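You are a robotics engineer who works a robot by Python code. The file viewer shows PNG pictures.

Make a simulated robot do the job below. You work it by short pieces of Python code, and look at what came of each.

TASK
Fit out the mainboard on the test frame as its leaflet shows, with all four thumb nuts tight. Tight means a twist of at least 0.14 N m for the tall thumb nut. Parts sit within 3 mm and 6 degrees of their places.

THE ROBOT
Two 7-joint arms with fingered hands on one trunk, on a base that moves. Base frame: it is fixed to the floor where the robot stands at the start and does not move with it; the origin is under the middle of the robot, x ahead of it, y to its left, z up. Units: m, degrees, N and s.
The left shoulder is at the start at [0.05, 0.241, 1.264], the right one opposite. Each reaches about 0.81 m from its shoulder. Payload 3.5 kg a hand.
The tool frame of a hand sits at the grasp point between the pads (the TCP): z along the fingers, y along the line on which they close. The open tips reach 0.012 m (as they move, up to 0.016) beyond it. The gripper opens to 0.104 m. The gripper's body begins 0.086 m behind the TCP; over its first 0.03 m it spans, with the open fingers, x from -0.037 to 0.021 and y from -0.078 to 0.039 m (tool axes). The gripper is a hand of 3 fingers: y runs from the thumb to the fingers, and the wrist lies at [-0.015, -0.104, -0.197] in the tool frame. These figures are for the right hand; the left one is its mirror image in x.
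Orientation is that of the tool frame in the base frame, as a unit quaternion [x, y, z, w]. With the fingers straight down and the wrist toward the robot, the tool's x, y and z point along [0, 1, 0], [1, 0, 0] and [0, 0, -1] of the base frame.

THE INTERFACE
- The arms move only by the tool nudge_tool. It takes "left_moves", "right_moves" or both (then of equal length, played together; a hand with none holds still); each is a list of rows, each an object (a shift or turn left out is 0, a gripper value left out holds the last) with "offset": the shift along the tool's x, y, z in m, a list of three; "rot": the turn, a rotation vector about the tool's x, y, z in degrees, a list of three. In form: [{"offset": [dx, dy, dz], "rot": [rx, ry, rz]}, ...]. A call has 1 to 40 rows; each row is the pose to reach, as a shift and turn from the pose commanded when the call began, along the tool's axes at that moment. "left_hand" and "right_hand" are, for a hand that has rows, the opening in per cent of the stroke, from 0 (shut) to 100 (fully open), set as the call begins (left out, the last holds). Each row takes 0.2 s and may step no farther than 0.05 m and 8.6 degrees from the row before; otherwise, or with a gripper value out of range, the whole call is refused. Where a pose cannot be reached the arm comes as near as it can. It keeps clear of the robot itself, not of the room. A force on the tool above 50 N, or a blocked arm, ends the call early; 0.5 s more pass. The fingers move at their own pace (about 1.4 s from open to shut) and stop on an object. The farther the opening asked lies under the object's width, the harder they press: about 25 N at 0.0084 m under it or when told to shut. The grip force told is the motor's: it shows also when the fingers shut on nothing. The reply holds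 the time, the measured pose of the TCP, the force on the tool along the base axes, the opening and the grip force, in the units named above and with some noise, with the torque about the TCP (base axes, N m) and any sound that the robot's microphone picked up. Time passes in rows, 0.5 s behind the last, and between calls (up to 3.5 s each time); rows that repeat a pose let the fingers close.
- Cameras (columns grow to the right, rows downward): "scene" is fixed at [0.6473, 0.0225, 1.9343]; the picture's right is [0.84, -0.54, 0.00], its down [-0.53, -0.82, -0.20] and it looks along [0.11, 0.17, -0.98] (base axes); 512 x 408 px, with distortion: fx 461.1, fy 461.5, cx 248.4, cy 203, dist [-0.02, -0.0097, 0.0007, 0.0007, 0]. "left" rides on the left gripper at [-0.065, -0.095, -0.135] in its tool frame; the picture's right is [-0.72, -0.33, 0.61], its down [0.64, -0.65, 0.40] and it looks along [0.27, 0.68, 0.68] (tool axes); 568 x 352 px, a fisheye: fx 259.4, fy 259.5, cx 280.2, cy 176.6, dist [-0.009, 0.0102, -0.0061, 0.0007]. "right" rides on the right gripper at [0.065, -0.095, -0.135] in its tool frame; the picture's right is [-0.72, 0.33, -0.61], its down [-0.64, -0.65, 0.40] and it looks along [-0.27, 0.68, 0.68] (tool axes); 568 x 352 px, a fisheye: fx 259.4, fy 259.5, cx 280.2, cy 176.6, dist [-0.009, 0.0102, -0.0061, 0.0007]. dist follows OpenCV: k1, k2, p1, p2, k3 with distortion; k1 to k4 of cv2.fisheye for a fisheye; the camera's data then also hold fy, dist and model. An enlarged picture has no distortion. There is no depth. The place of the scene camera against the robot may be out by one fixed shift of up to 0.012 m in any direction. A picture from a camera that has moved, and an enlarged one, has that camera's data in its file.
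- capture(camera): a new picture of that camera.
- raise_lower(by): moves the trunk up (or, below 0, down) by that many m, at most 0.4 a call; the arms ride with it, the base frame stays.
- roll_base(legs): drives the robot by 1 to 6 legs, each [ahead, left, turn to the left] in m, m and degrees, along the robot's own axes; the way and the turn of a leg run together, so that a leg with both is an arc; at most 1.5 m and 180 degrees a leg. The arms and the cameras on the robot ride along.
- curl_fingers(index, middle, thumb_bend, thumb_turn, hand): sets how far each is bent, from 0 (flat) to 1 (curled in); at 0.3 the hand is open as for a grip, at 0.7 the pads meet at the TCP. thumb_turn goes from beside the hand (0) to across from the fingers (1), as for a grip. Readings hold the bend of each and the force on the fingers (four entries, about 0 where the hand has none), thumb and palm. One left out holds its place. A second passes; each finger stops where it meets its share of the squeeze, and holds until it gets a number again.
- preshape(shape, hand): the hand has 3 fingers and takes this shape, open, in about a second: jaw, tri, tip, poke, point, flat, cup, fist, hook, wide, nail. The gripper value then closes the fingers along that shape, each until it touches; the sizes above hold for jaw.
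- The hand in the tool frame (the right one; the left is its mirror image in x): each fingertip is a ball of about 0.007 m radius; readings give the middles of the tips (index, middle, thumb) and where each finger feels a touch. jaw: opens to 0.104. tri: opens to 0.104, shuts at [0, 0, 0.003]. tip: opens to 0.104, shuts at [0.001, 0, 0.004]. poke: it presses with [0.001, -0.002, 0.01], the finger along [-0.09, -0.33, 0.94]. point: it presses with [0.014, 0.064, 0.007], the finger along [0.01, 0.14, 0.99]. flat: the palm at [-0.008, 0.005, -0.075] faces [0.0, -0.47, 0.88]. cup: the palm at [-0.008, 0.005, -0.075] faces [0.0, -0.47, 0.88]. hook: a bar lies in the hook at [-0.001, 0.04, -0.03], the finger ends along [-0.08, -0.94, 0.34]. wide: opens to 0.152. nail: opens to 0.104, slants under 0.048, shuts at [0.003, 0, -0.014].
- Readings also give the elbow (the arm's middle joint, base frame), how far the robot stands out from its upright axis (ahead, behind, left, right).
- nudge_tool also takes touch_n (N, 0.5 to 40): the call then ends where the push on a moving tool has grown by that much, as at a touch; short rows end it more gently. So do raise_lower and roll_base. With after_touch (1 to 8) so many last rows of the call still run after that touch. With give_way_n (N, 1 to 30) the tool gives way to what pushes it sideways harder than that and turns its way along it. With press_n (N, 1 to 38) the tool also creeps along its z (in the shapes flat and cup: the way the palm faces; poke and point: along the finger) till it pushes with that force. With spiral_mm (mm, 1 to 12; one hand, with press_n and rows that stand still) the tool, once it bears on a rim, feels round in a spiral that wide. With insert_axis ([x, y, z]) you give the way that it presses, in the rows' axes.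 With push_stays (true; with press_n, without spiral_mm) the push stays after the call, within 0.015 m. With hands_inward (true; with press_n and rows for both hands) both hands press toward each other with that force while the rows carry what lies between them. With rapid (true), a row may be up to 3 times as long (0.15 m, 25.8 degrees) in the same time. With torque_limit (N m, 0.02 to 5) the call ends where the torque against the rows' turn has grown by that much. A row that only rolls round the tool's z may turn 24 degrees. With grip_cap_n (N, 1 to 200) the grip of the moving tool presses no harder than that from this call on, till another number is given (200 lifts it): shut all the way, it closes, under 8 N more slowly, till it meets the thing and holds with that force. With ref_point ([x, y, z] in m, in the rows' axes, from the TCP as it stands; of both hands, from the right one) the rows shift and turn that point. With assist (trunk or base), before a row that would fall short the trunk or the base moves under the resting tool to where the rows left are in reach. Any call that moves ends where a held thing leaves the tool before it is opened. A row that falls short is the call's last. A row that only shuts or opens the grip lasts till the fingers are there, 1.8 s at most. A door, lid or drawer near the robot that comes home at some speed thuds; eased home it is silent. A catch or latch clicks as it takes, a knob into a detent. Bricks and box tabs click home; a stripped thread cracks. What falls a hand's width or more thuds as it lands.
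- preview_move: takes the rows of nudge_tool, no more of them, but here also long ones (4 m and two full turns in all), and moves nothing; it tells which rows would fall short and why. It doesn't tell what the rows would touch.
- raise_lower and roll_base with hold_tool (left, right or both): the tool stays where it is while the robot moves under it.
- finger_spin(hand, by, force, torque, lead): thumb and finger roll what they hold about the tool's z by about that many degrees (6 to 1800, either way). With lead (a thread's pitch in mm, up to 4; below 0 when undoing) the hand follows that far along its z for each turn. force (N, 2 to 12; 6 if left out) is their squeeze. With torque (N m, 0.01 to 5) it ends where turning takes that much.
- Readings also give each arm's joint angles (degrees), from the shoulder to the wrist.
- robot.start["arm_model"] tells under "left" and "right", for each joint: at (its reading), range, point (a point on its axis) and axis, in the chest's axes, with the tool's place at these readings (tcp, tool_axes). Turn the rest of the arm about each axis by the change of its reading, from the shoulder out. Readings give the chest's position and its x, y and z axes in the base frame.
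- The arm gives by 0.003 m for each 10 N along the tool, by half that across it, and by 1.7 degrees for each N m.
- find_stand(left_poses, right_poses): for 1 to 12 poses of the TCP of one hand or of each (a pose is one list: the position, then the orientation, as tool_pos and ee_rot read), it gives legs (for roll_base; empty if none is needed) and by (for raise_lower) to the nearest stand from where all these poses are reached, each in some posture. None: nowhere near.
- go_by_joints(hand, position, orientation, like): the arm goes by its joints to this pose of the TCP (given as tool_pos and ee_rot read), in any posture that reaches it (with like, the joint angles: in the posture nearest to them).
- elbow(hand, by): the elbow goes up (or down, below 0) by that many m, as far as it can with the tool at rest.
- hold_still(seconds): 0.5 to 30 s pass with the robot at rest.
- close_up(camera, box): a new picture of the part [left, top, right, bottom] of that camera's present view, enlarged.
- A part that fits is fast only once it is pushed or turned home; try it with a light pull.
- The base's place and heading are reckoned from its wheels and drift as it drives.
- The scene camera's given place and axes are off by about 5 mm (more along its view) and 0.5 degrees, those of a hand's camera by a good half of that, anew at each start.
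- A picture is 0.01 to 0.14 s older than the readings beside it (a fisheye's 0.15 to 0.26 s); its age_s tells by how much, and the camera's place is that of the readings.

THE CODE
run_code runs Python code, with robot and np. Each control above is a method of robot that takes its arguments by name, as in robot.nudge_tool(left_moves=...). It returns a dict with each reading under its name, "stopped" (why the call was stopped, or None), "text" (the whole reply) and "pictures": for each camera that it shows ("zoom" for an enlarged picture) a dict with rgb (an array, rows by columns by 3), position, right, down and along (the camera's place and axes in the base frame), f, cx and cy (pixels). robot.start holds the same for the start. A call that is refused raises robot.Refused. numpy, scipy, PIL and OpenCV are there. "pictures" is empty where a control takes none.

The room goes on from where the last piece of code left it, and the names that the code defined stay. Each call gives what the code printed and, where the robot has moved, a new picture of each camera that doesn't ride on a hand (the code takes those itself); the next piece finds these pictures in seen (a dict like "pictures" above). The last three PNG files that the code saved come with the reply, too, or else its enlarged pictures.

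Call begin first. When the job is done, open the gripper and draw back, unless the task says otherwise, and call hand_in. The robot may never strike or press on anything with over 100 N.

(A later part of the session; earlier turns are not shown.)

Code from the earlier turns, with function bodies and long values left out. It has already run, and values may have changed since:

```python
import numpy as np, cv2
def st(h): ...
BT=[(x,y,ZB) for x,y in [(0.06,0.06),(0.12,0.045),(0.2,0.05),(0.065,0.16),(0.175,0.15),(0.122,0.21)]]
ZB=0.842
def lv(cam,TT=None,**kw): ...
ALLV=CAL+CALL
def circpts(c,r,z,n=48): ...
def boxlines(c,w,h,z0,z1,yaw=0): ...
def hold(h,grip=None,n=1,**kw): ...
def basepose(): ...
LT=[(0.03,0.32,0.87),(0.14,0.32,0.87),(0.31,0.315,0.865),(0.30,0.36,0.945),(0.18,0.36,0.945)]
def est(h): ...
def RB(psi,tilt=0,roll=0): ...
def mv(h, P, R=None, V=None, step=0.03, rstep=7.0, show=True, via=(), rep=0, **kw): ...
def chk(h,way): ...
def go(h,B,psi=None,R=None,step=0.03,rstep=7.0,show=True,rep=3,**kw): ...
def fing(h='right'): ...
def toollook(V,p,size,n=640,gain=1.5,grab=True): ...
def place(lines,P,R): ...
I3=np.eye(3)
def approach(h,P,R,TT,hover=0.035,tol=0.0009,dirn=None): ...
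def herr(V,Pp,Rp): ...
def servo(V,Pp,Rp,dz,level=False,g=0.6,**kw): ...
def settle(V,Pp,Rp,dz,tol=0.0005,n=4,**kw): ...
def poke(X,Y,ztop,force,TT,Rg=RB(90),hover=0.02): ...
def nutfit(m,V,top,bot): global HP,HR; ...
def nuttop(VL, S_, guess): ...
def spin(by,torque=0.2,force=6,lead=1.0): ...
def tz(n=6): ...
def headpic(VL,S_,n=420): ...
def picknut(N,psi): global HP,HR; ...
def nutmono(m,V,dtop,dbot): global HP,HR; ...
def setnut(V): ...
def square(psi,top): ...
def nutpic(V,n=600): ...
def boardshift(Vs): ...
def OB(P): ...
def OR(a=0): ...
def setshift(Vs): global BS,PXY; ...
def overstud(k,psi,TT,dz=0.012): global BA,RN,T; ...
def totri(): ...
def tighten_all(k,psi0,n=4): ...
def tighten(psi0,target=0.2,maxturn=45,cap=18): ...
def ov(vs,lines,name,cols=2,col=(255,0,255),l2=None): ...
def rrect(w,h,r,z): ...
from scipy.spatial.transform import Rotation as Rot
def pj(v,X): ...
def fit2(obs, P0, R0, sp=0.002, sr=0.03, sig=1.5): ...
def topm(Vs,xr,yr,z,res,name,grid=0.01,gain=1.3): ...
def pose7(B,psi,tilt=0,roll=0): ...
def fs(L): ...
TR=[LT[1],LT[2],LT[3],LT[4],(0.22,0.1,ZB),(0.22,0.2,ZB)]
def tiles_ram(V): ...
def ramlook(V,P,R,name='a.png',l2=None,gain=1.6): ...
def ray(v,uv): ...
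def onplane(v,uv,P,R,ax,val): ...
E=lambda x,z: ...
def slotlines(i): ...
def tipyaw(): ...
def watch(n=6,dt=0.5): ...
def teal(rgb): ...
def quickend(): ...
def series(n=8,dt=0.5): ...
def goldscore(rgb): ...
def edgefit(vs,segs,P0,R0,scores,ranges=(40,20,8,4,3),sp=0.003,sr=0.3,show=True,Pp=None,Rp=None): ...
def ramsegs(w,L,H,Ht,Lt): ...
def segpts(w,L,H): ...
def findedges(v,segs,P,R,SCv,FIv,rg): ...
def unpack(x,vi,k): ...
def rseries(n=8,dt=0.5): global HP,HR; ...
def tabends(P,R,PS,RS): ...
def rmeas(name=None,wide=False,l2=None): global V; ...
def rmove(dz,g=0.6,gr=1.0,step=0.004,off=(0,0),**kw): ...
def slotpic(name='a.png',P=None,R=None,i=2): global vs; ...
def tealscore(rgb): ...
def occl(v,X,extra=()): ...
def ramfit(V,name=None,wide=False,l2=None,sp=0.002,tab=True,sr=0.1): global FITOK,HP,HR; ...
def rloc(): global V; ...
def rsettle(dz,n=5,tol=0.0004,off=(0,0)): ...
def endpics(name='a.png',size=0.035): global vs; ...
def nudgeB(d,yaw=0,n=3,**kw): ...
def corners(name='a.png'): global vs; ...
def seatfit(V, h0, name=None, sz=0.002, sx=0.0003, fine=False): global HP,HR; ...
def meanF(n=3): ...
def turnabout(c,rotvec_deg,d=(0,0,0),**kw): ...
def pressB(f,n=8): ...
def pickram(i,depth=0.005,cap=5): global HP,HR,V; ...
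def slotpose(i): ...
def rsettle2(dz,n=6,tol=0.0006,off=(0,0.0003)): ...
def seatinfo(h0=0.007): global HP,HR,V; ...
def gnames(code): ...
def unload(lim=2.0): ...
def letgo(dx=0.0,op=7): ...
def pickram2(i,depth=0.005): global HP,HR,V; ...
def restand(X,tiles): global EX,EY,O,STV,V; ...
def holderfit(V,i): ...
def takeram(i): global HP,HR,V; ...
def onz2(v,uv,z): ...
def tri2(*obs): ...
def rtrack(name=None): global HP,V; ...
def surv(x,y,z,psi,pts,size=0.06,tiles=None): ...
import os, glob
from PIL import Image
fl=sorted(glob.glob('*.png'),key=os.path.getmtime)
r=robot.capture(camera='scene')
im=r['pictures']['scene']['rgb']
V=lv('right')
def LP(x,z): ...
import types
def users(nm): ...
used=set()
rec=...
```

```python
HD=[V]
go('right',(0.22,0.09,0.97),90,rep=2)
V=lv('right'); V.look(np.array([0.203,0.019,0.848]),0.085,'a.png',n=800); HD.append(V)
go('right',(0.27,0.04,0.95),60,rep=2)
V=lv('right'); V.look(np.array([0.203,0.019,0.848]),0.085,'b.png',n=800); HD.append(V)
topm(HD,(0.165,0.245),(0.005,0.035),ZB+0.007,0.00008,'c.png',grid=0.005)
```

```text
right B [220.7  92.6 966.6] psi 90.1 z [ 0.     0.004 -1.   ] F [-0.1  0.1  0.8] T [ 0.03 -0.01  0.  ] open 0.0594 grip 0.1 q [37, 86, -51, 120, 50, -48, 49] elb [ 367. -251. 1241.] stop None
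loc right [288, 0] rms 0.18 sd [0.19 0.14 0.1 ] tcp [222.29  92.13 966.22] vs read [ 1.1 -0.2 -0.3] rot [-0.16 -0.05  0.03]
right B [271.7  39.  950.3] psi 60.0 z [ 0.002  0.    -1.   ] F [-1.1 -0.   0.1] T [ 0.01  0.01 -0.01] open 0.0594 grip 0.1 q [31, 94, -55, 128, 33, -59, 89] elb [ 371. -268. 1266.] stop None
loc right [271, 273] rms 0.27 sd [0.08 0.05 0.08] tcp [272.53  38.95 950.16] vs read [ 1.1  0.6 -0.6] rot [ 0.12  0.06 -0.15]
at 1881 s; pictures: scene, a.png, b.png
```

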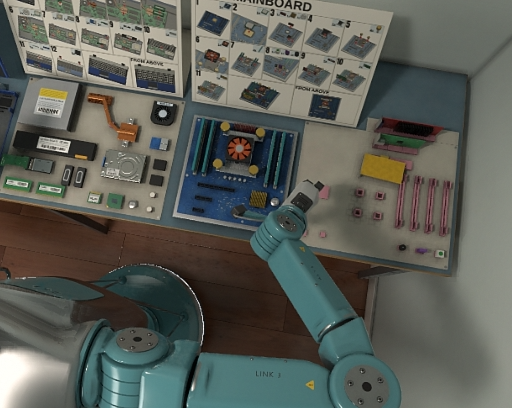

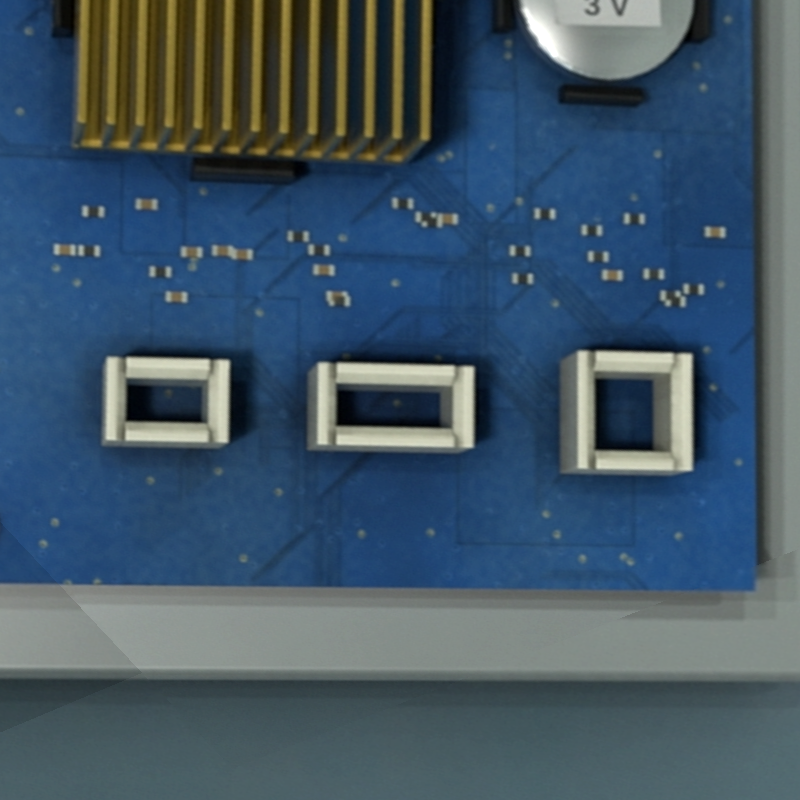

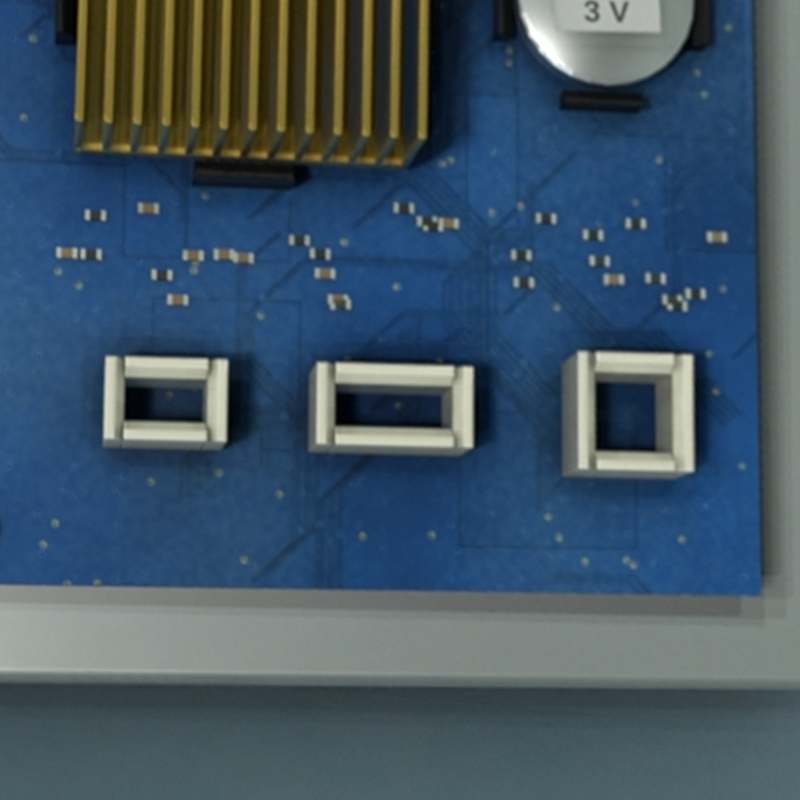

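```python
Tc=np.array([0.203,0.019,0.848])
v0=HD[0].look(Tc,0.085,None,n=1000,grab=False); v1=HD[1].look(Tc,0.085,None,n=800,grab=False); v2=HD[2].look(Tc,0.085,None,n=800,grab=False)
print(type(v0), v0.keys() if isinstance(v0,dict) else dir(v0))
# rim corners: BL(back-left), FL, BR, FR
cor={'h1':[((277,764),(106,356)),((371,806),(104,444)),((353,642),(230,358)),((445,689),(228,444))],
     'h2':[((412,547),(319,363)),((505,592),(318,450)),((505,406),(475,365)),((595,448),(474,450))],
     'h3':[((551,294),(578,351)),((682,350),(578,471)),((617,194),(694,353)),((743,250),(693,472))]}
for k,L_ in cor.items():
    pts=[]
    for a_,b_ in L_:
        r_=tri2((v0,a_),(v1,b_)); pts.append(r_)
    print(k,[np.round(np.array(p if not isinstance(p,tuple) else p[0])*1000,2) for p in pts])
```

```text
<class 'dict'> dict_keys(['position', 'right', 'down', 'along', 'f', 'cx', 'cy', 'w', 'h', 'rgb'])
h1 [array([171.93,  22.71, 849.46]), array([171.66,  13.53, 851.43]), array([184.83,  22.93, 848.84]), array([184.6 ,  13.95, 849.17])]
h2 [array([193.9 ,  22.34, 851.22]), array([193.7 ,  13.28, 851.73]), array([211.05,  22.82, 848.64]), array([210.69,  13.75, 849.46])]
h3 [array([221.91,  24.26, 850.58]), array([221.47,  11.3 , 851.94]), array([235.37,  24.67, 848.47]), array([234.64,  11.7 , 849.78])]
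at 1881 s; pictures: none, as the robot has not moved
```

```python
ims=[]
for v_ in HD:
    im=v_.top((0.165,0.245),(0.007,0.031),ZB+0.0075,0.00005,None,0.005)
    ims.append(np.array(im) if not isinstance(im,np.ndarray) else im)
print([i.shape for i in ims],[i.dtype for i in ims])
Image.fromarray(np.vstack(ims).astype(np.uint8)).save('a.png')
```

```text
[(480, 1600, 3), (480, 1600, 3), (480, 1600, 3)] [dtype('uint8'), dtype('uint8'), dtype('uint8')]
at 1881 s; pictures: a.png
```

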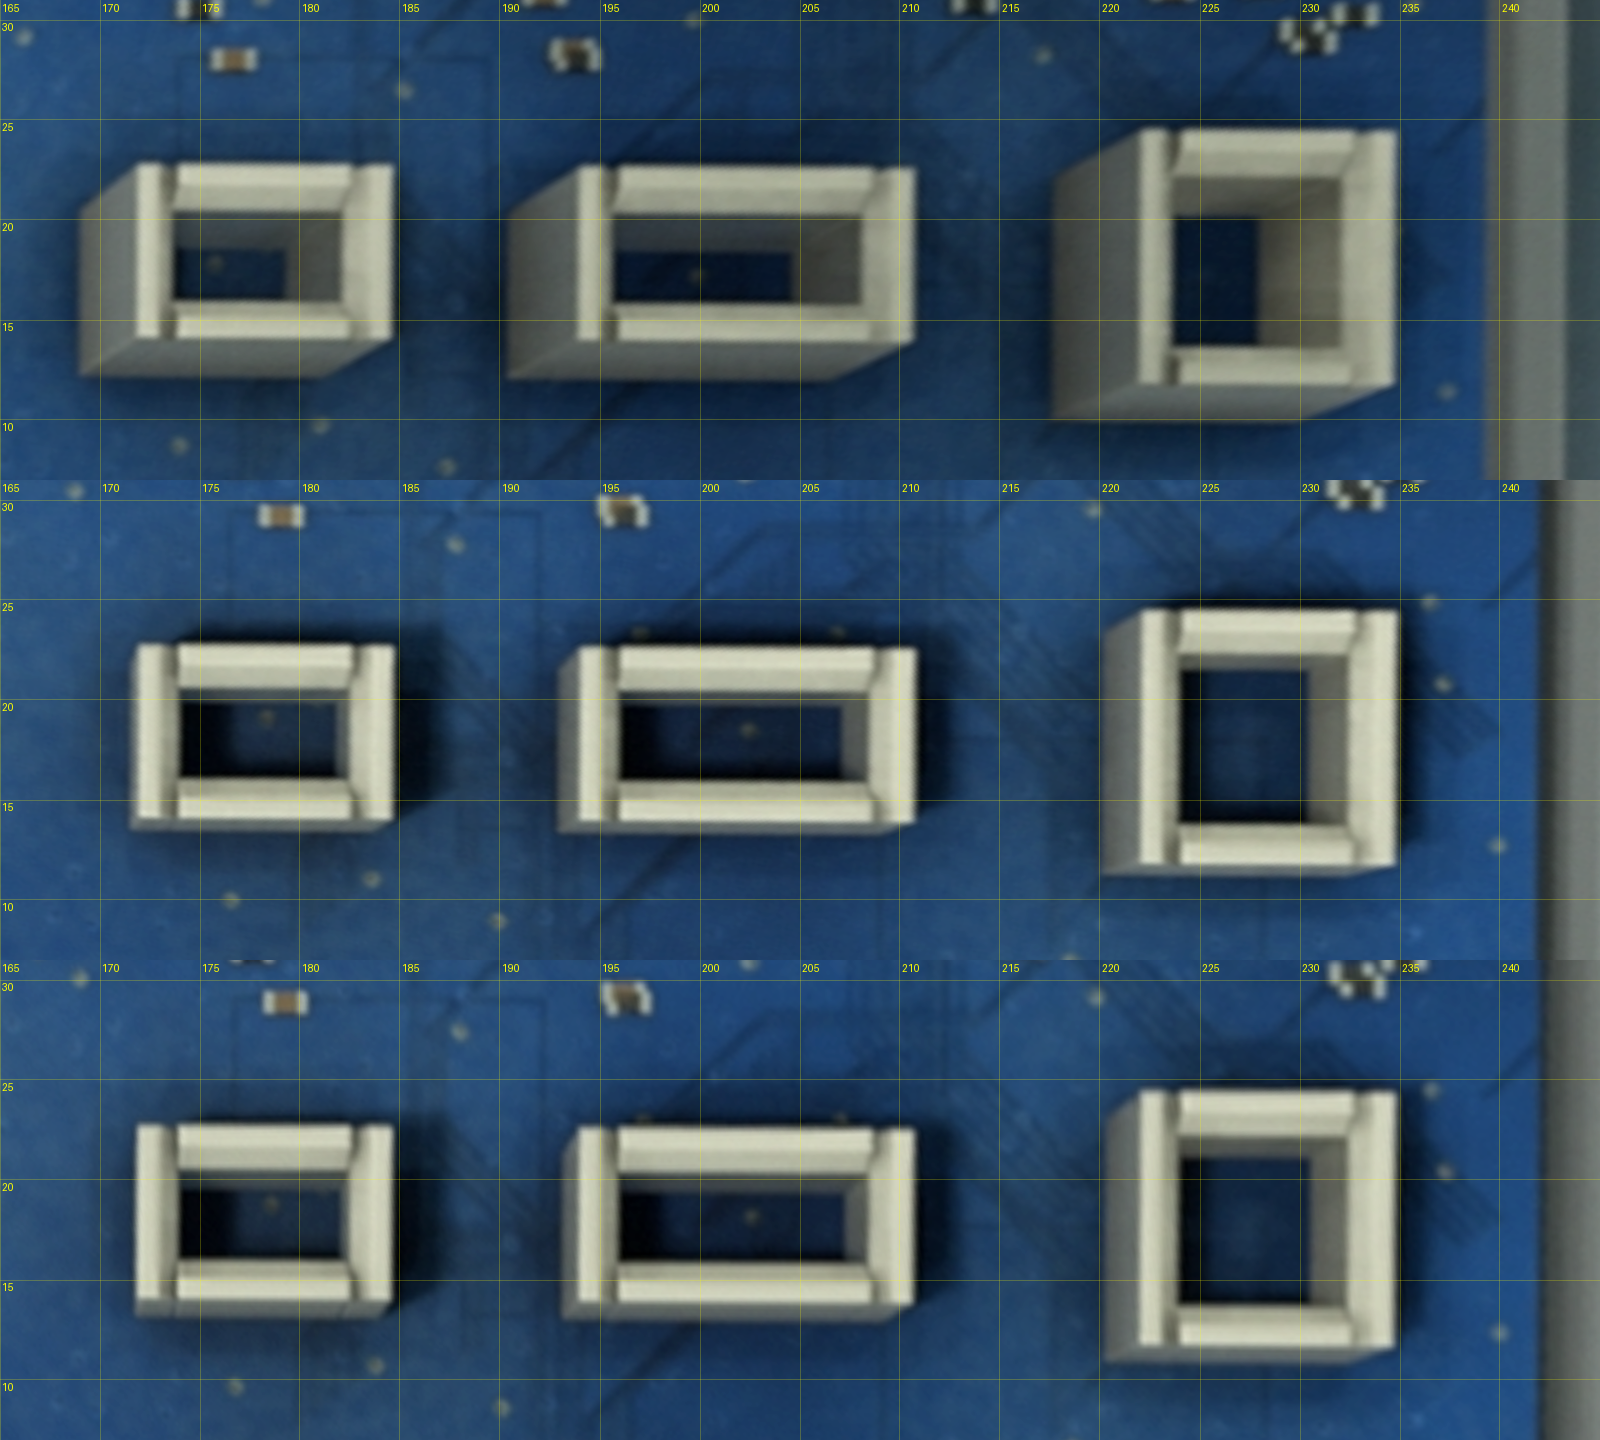

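```python
HDR={'buz':np.array([0.17828,0.01838,ZB+0.0075]),'pur':np.array([0.20237,0.01825,ZB+0.0075]),'btn':np.array([0.22842,0.01808,ZB+0.0075])}
go('right',(0.12,0.06,1.0),70,rep=1)
restand(-0.02,BT+LT[:4])
print(basepose())
chk('right',[((0.35,0.06,1.0),(50,)),((0.52,0.06,0.97),(40,)),((0.6,0.05,0.94),(20,))])
```

```text
right B [ 118.2   59.1 1000.7] psi 70.0 z [-0.005 -0.005 -1.   ] F [-0.1  0.   0.6] T [-0.01  0.01 -0.02] open 0.0594 grip 0.1 q [44, 67, -51, 139, 35, -92, 81] elb [ 335. -188. 1172.] stop None
base (array([-0.0246, -0.3411]), np.float64(90.4280250152821)) None
loc right [292, 345] rms 0.16 sd [0.07 0.08 0.1 ] tcp [268.82  61.19 999.3 ] vs read [0.4 0.6 0.1] rot [-0.01  0.07  0.1 ]
frame moved [-0.5 -0.1] -0.1 resid [[0.0, 0.0, 0.1]]
loc right [291, 342] rms 0.16 sd [0.07 0.08 0.1 ] tcp [268.82  61.16 999.26] vs read [-0.  -0.   0.1] rot [ 0.    0.07 -0.  ]
right B [267.5  62.1 999.2] psi 70.0 z [-0.001 -0.006 -1.   ] F [-0.4 -0.8  0.2] T [ 0.02  0.01 -0.01] open 0.0594 grip 0.0 q [44, 67, -51, 138, 35, -92, 81] elb [ 486. -184. 1173.] stop None
(array([-0.0231, -0.341 ]), np.float64(90.52389602884064))
at 1885 s; pictures: scene, 5113_zoom.png, 5114_zoom.png, 5115_zoom.png
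```

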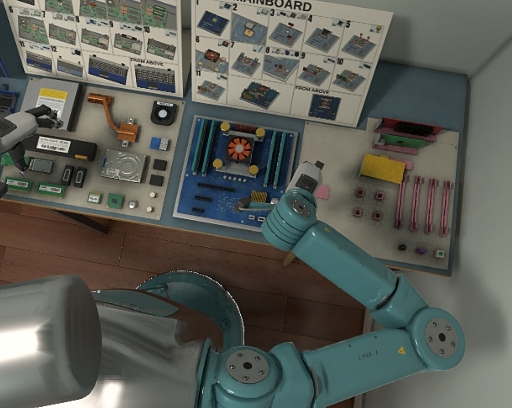

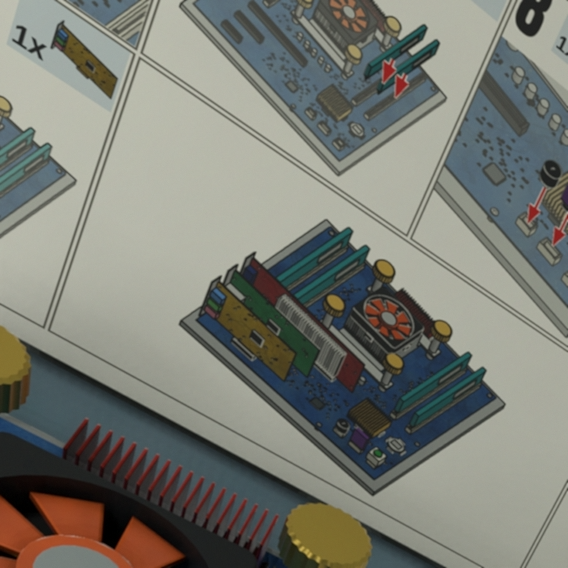

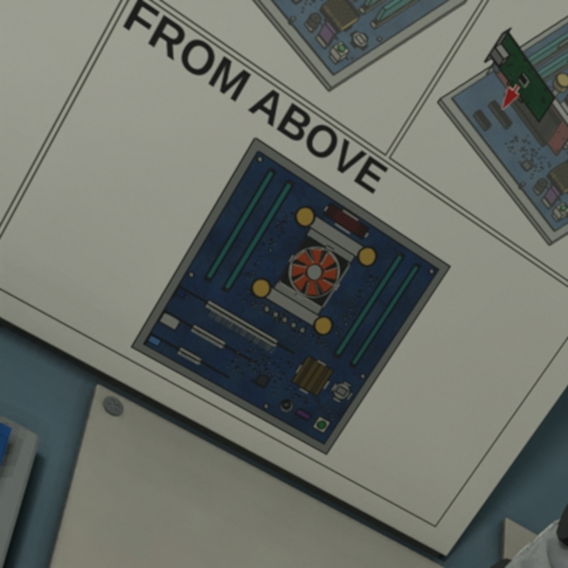

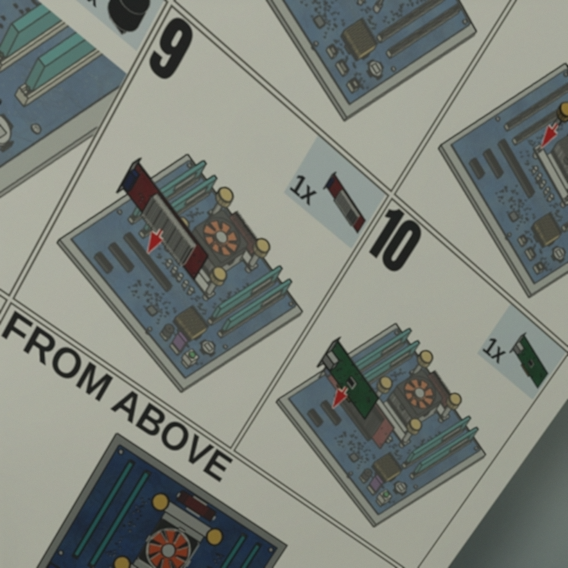

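```python
print(chk('right',[((0.35,0.06,1.0),(50,)),((0.52,0.06,0.97),(40,)),((0.56,0.07,0.94),(30,))]))
print(chk('right',[((0.35,0.06,1.0),(70,)),((0.584,0.01,0.95),(90,)),((0.584,0.01,0.85),(90,))]))
go('right',(0.50,0.07,0.96),50,rep=2)
V=lv('right',TR); SV=[V]
V.look(np.array([0.585,0.01,0.835]),0.125,'a.png',n=1200)
```

```text
True
True
right B [503.1  70.2 961.1] psi 50.4 z [-0.004 -0.002 -1.   ] F [0.6 0.5 0.5] T [-0.   -0.03  0.03] open 0.0594 grip 0.1 q [32, 93, -50, 112, 43, -56, 82] elb [ 520. -268. 1271.] stop None
loc right [0, 127] rms 0.10 sd [0.62 0.39 0.48] tcp [503.29  69.22 961.32] vs read [ 0.1 -0.4 -0.6] rot [ 0.01  0.15 -0.08]
at 1887 s; pictures: scene, a.png
```

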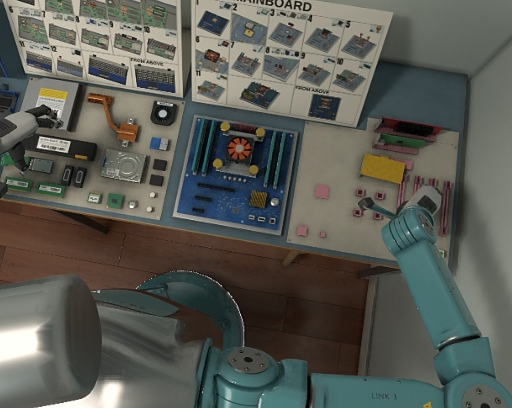

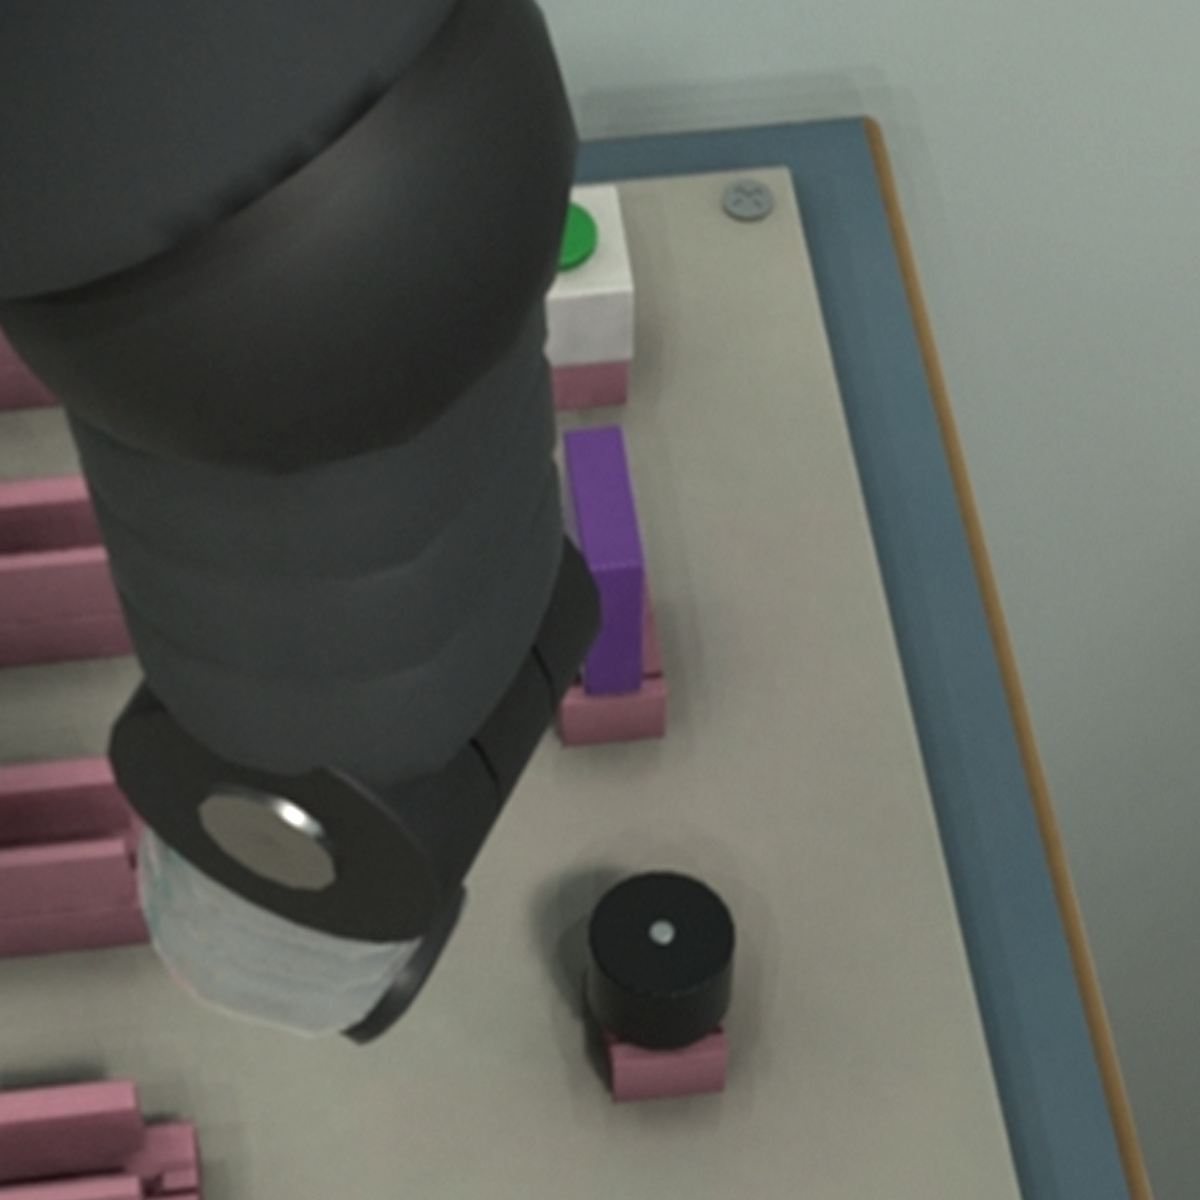

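```python
print(chk('right',[((0.56,-0.02,0.93),(40,)),((0.625,-0.02,0.92),(0,))]))
go('right',(0.57,-0.03,0.92),45,rep=2)
V=lv('right',TR); SV.append(V)
V.look(np.array([0.585,0.01,0.835]),0.12,'a.png',n=1200)
go('right',(0.625,-0.02,0.91),0,rep=2)
V=lv('right',TR); SV.append(V)
V.look(np.array([0.585,0.01,0.835]),0.125,'b.png',n=1200)
```

```text
True
right B [570.7 -30.  923. ] psi 44.8 z [ 0.     0.008 -1.   ] F [-0.  -0.1  0.4] T [0.02 0.03 0.02] open 0.0594 grip 0.2 q [27, 107, -70, 113, 26, -35, 107] elb [ 516. -302. 1328.] stop None
no loc; tcp [571.3 -30.1 922.3]
right B [623.2 -19.1 906.9] psi -0.2 z [-0.001 -0.002 -1.   ] F [-0.5 -0.8  0.2] T [ 0.01 -0.01 -0.02] open 0.0594 grip 0.1 q [31, 92, -60, 98, 47, -68, 117] elb [ 523. -266. 1258.] stop None
no loc; tcp [623.1 -19.3 907.1]
at 1890 s; pictures: scene, a.png, b.png
```

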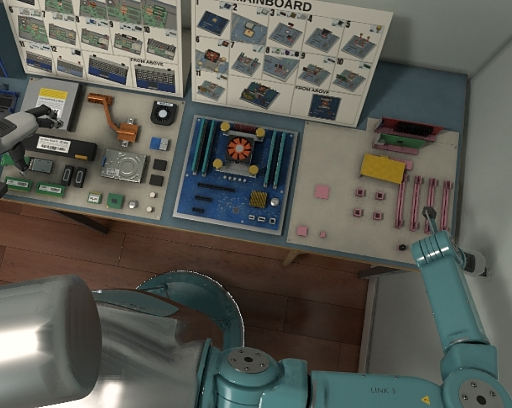

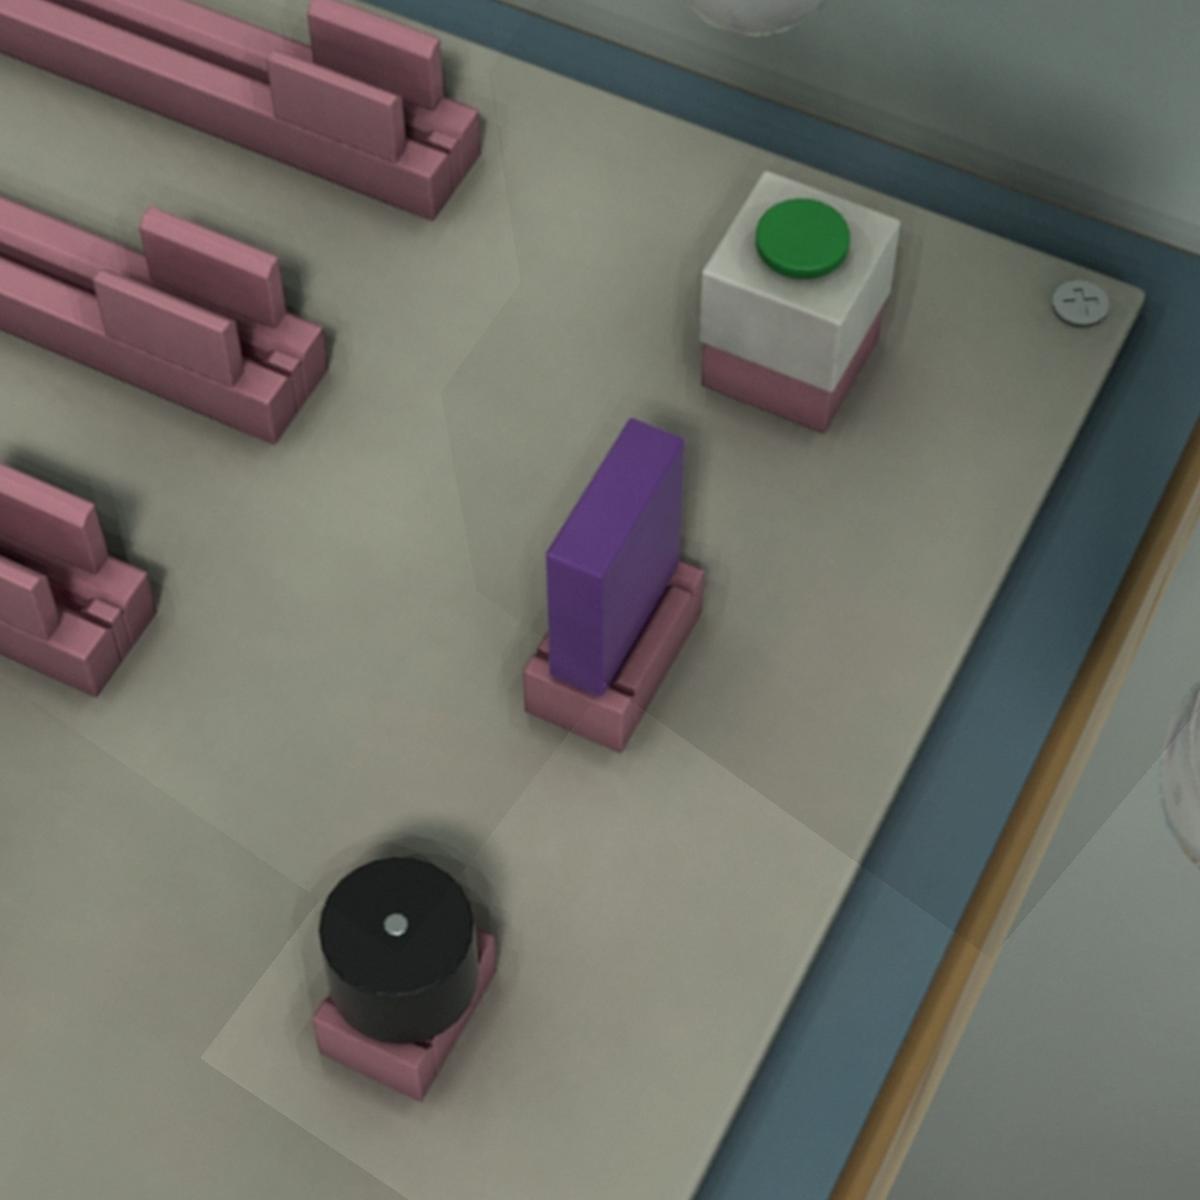

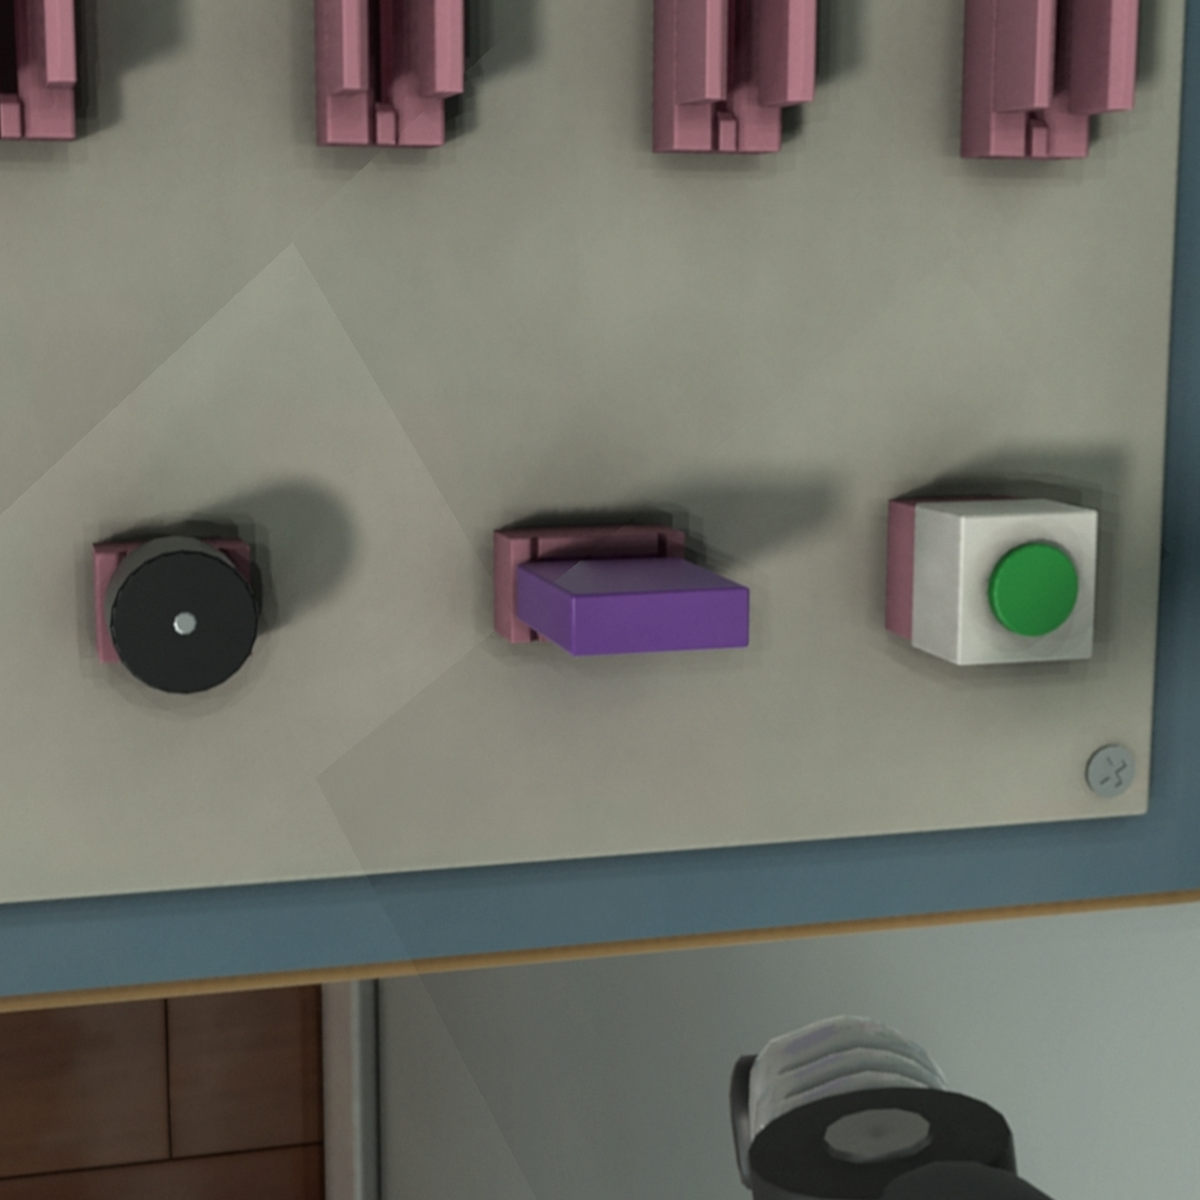

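```python
Tc=np.array([0.585,0.01,0.835])
va=SV[1].look(Tc,0.12,None,n=1200,grab=False); vb=SV[2].look(Tc,0.125,None,n=1200,grab=False); vc=SV[0].look(Tc,0.125,None,n=1200,grab=False)
def T_(name,*obs):
    p=tri2(*obs); p=np.array(p[0] if isinstance(p,tuple) else p)
    res=[np.round(np.array(pj(v_,p)).ravel()[:2]-np.array(uv),1) for v_,uv in obs]
    print(name,np.round(p*1000,2),res); return p
T_('buz top',(va,(396,924)),(vb,(184,623)),(vc,(662,932)))
T_('pur top BL',(va,(548,552)),(vb,(573,596)))
T_('pur top FL',(va,(601,574)),(vb,(574,655)),(vc,(642,565)))
T_('pur top BR',(va,(632,419)),(vb,(749,588)),(vc,(565,432)))
T_('pur top FR',(va,(684,439)),(vb,(748,645)),(vc,(621,427)))
T_('pur bot BL',(va,(551,675)),(vb,(519,563)))
T_('btn top BL',(va,(703,272)),(vb,(963,516)))
T_('btn top FL',(va,(839,322)),(vb,(959,665)),(vc,(634,288)))
T_('btn top BR',(va,(766,172)),(vb,(1097,510)))
T_('btn top FR',(va,(900,220)),(vb,(1091,657)),(vc,(616,186)))
T_('btn bot BL',(va,(701,342)),(vb,(915,503)))
T_('btn bot FL',(va,(833,390)),(vb,(912,647)),(vc,(632,358)))
T_('cap',(va,(803,235)),(vb,(1035,589)))
T_('btn hold BL',(va,(702,385)),(vb,(889,500)))
T_('btn hold FL',(va,(824,431)),(vb,(886,628)),(vc,(627,403)))
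T_('pur hold BL',(va,(526,710)),(vb,(495,531)))
T_('pur hold FL',(va,(621,751)),(vb,(497,632)),(vc,(664,737)))
T_('buz hold BL top',(va,(314,1019)),(vb,(97,546)))
T_('buz hold FL top',(va,(420,1066)),(vb,(100,662)))
T_('screw',(va,(1081,301)),(vb,(1110,770)),(vc,(748,199)))
```

```text
buz top [542.43   9.7  838.78] [array([-4.4,  4.3]), array([4.6, 5.1]), array([-3.4, -0.5])]
pur top BL [578.5   12.65 849.75] [array([-4.6,  3.2]), array([4.7, 2.8])]
pur top FL [578.47   6.84 849.48] [array([-2.8,  6.1]), array([2.7, 2.6]), array([-2.7, -3.4])]
pur top BR [596.55  12.46 849.12] [array([-1.8,  4.1]), array([2.2, 3.6]), array([-3.4, -1.7])]
pur top FR [596.42   6.75 849.32] [array([-1.7,  5. ]), array([2.1, 3.7]), array([-4. , -2.4])]
pur bot BL [578.74  12.77 827.14] [array([-3.6,  2.5]), array([3.6, 2.2])]
btn top BL [624.49  17.78 839.19] [array([-1.8,  1.5]), array([2.1, 1.2])]
btn top FL [624.01   1.6  839.82] [array([-0.5,  4.3]), array([0.5, 2.1]), array([-3.3, -3.1])]
btn top BR [640.7   17.85 838.86] [array([-1.7,  1.6]), array([2.1, 1.1])]
btn top FR [640.11   1.54 839.45] [array([-0.5,  4.6]), array([0.5, 2.2]), array([-3.4, -3.3])]
btn bot BL [624.63  17.76 827.  ] [array([-2.7,  2.2]), array([3. , 1.7])]
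btn bot FL [624.08   1.54 828.  ] [array([-1.9,  4.9]), array([1.7, 1.4]), array([-1.7, -3.1])]
cap [632.32   9.81 841.17] [array([-2.2,  1.9]), array([2.6, 1.4])]
btn hold BL [624.72  17.33 819.5 ] [array([-2. ,  1.6]), array([2.1, 1.2])]
btn hold FL [624.62   2.15 819.54] [array([-1.5,  4.8]), array([1.5, 2.4]), array([-3.1, -2.9])]
pur hold BL [577.9   15.34 819.58] [array([-3.1,  2.1]), array([3. , 1.8])]
pur hold FL [577.91   4.12 819.33] [array([-1.6,  4.4]), array([1.4, 1.1]), array([-1.7, -2.8])]
buz hold BL top [535.35  15.89 825.79] [array([-7.3,  4. ]), array([6.7, 4.1])]
buz hold FL top [535.13   4.24 827.39] [array([-7.4,  4.3]), array([6.7, 4.1])]
screw [654.48 -16.75 820.13] [array([-1.7,  4.8]), array([1.7, 1.7]), array([-2. , -2.9])]
at 1890 s; pictures: none, as the robot has not moved
```

```python
go('right',(0.60,0.01,0.92),0,rep=1)
for shp in ['tri','tip']:
    robot.preshape(shape=shp,hand='right')
    for op in [24,16]:
        hold('right',op,3,grip_cap_n=5)
        print(shp,op); print(fing())
V=est('right'); im=toollook(V,np.array([0,0,0.0]),0.11,n=900)
print(type(im))
Image.fromarray(im['rgb'] if isinstance(im,dict) else im).save('a.png')
```

```text
right B [597.    7.6 919.1] psi 0.1 z [ 0.001 -0.003 -1.   ] F [ 0.1  0.8 -0.3] T [0.   0.03 0.03] open 0.0594 grip 0.0 q [34, 88, -56, 99, 46, -76, 116] elb [ 517. -256. 1244.] stop None
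tri 24
tri open 0.0253 grip 0.0 ff [0.0, 0.0, 0.0, 0.0, 0.0, 0.0] tips [[9.0, 19.1, 3.8], [-9.3, 20.4, 3.9], [0.7, -21.0, 2.1]] touch None
None
tri 16
tri open 0.018 grip 0.0 ff [0.0, 0.0, 0.1, 0.1, 0.0, 0.1] tips [[8.7, 15.5, 4.3], [-9.2, 16.5, 3.9], [-0.8, -15.5, 2.7]] touch None
None
tip 24
tip open 0.0263 grip 0.1 ff [0.0, 0.1, 0.0, 0.0, 0.1, 0.0] tips [[-0.5, 18.0, 3.2], [-8.3, -4.1, -47.7], [0.2, -19.3, 3.4]] touch None
None
tip 16
tip open 0.0189 grip 0.0 ff [0.0, 0.0, 0.1, 0.0, 0.1, 0.0] tips [[1.2, 15.0, 3.6], [-9.3, -3.8, -46.8], [0.1, -16.0, 3.4]] touch None
None
<class 'dict'>
at 1901 s; pictures: scene, a.png
```

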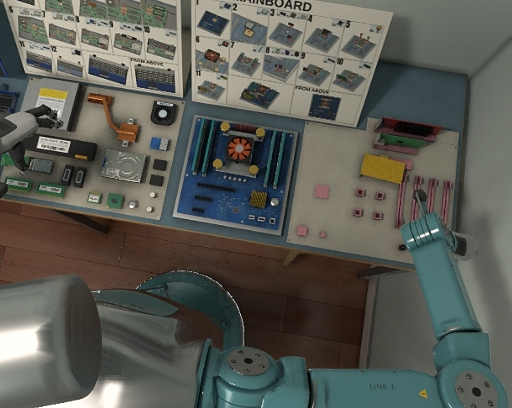

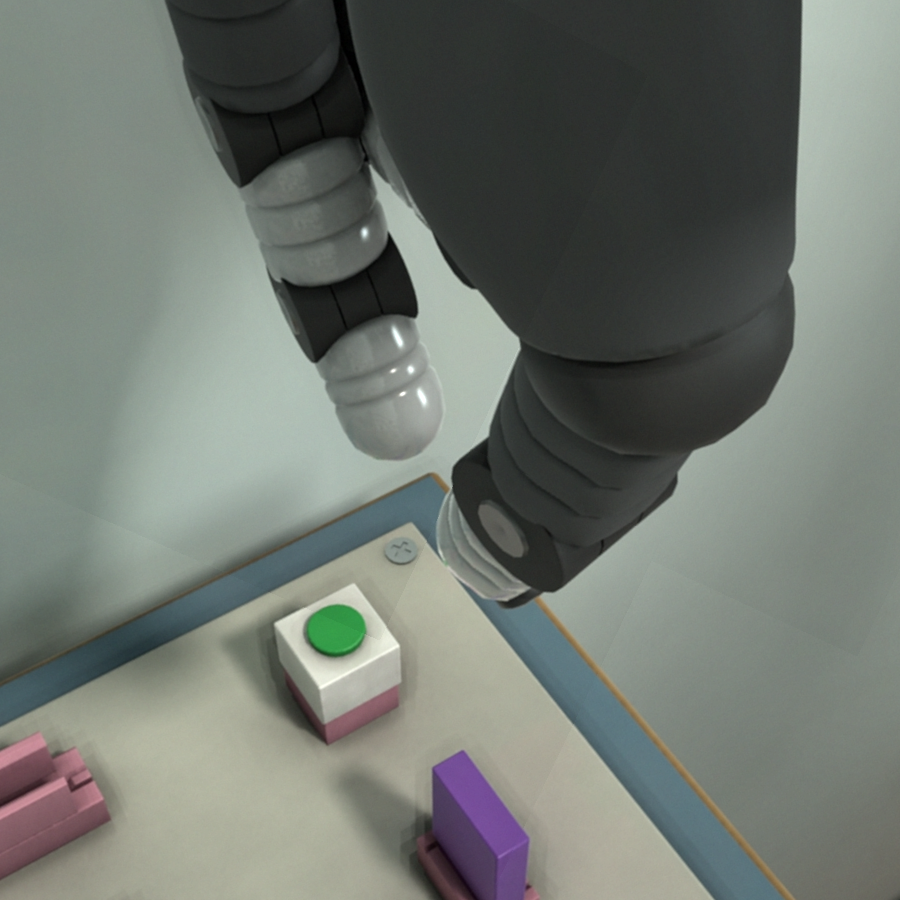

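```python
def Ry_(a): return Rot.from_rotvec(np.radians([0,a,0])).as_matrix()
def Rx_(a): return Rot.from_rotvec(np.radians([a,0,0])).as_matrix()
RG8=Ry_(-15)@RB(90)
print(np.round(RG8,3))
hold('right',26,1)
go('right',(0.54,0.01,0.93),20,rep=0)
mv('right',np.array([0.56,0.01,0.92]),RG8,rep=1)
st('right')
mv('right',np.array([0.6,0.01,0.9]),RG8,rep=1)
st('right')
V=est('right'); print(V.P, V.Rt@np.array([-0.015,-0.104,-0.197])+V.P)
```

```text
[[-0.966  0.     0.259]
 [-0.     1.     0.   ]
 [-0.259  0.    -0.966]]
right B [541.7  11.1 929.6] psi 20.0 z [ 0.01 -0.   -1.  ] F [-0.7 -0.3  0.2] T [-0.04 -0.01  0.01] open 0.0283 grip 0.0 q [32, 93, -58, 113, 39, -70, 112] elb [ 519. -268. 1264.] stop None
right B [559.    8.8 921.8] psi 89.9 z [ 0.255 -0.001 -0.967] F [-0.6  0.  -0.9] T [-0.02 -0.03  0.  ] open 0.0283 grip 0.0 q [22, 104, -63, 106, 25, -17, 63] elb [ 520. -287. 1316.] stop None
right B [559.    8.8 921.8] psi 89.9 z [ 0.255 -0.001 -0.967] F [-0.6  0.  -0.9] T [-0.02 -0.03  0.  ] open 0.0283 grip 0.0 q [22, 104, -63, 106, 25, -17, 63] elb [ 520. -287. 1316.] stop None
right B [599.9  10.1 900.2] psi 89.7 z [ 0.254 -0.002 -0.967] F [ 0.1 -0.1  0.4] T [-0.02 -0.03 -0.04] open 0.0283 grip 0.0 q [17, 100, -61, 95, 28, -9, 58] elb [ 520. -280. 1298.] stop None
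right B [599.9  10.1 900.2] psi 89.7 z [ 0.254 -0.002 -0.967] F [ 0.1 -0.1  0.4] T [-0.02 -0.03 -0.04] open 0.0283 grip 0.0 q [17, 100, -61, 95, 28, -9, 58] elb [ 520. -280. 1298.] stop None
[0.6001 0.01   0.9001] [ 0.5642 -0.0941  1.0944]
at 1906 s; pictures: scene
```

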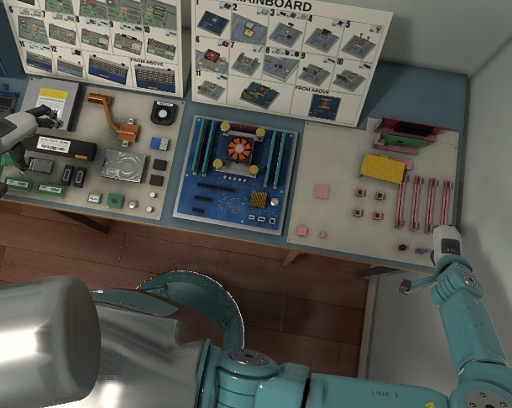

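```python
def btnlines():
    return boxlines((0,0),0.016,0.016,0,0.012)+[circpts((0,0),0.005,0.014)]
BTN=np.array([0.6323,0.0097,0.8272])
mv('right',BTN+[0,0,0.04],RG8,rep=3)
V=est('right'); SV.append(V)
v=V.look(BTN+[0,0,0.012],0.06,None,n=900)
ov([v],place(btnlines(),BTN,I3),'a.png',cols=1)
Image.fromarray(v['rgb']).save('b.png')
```

```text
right B [633.5  10.7 865.1] psi 90.1 z [ 0.262  0.004 -0.965] F [-0.2  0.4  0. ] T [-0.02 -0.01  0.01] open 0.0283 grip 0.1 q [2, 94, -48, 83, 37, -3, 46] elb [ 520. -269. 1266.] stop None
at 1907 s; pictures: scene, a.png, b.png
```

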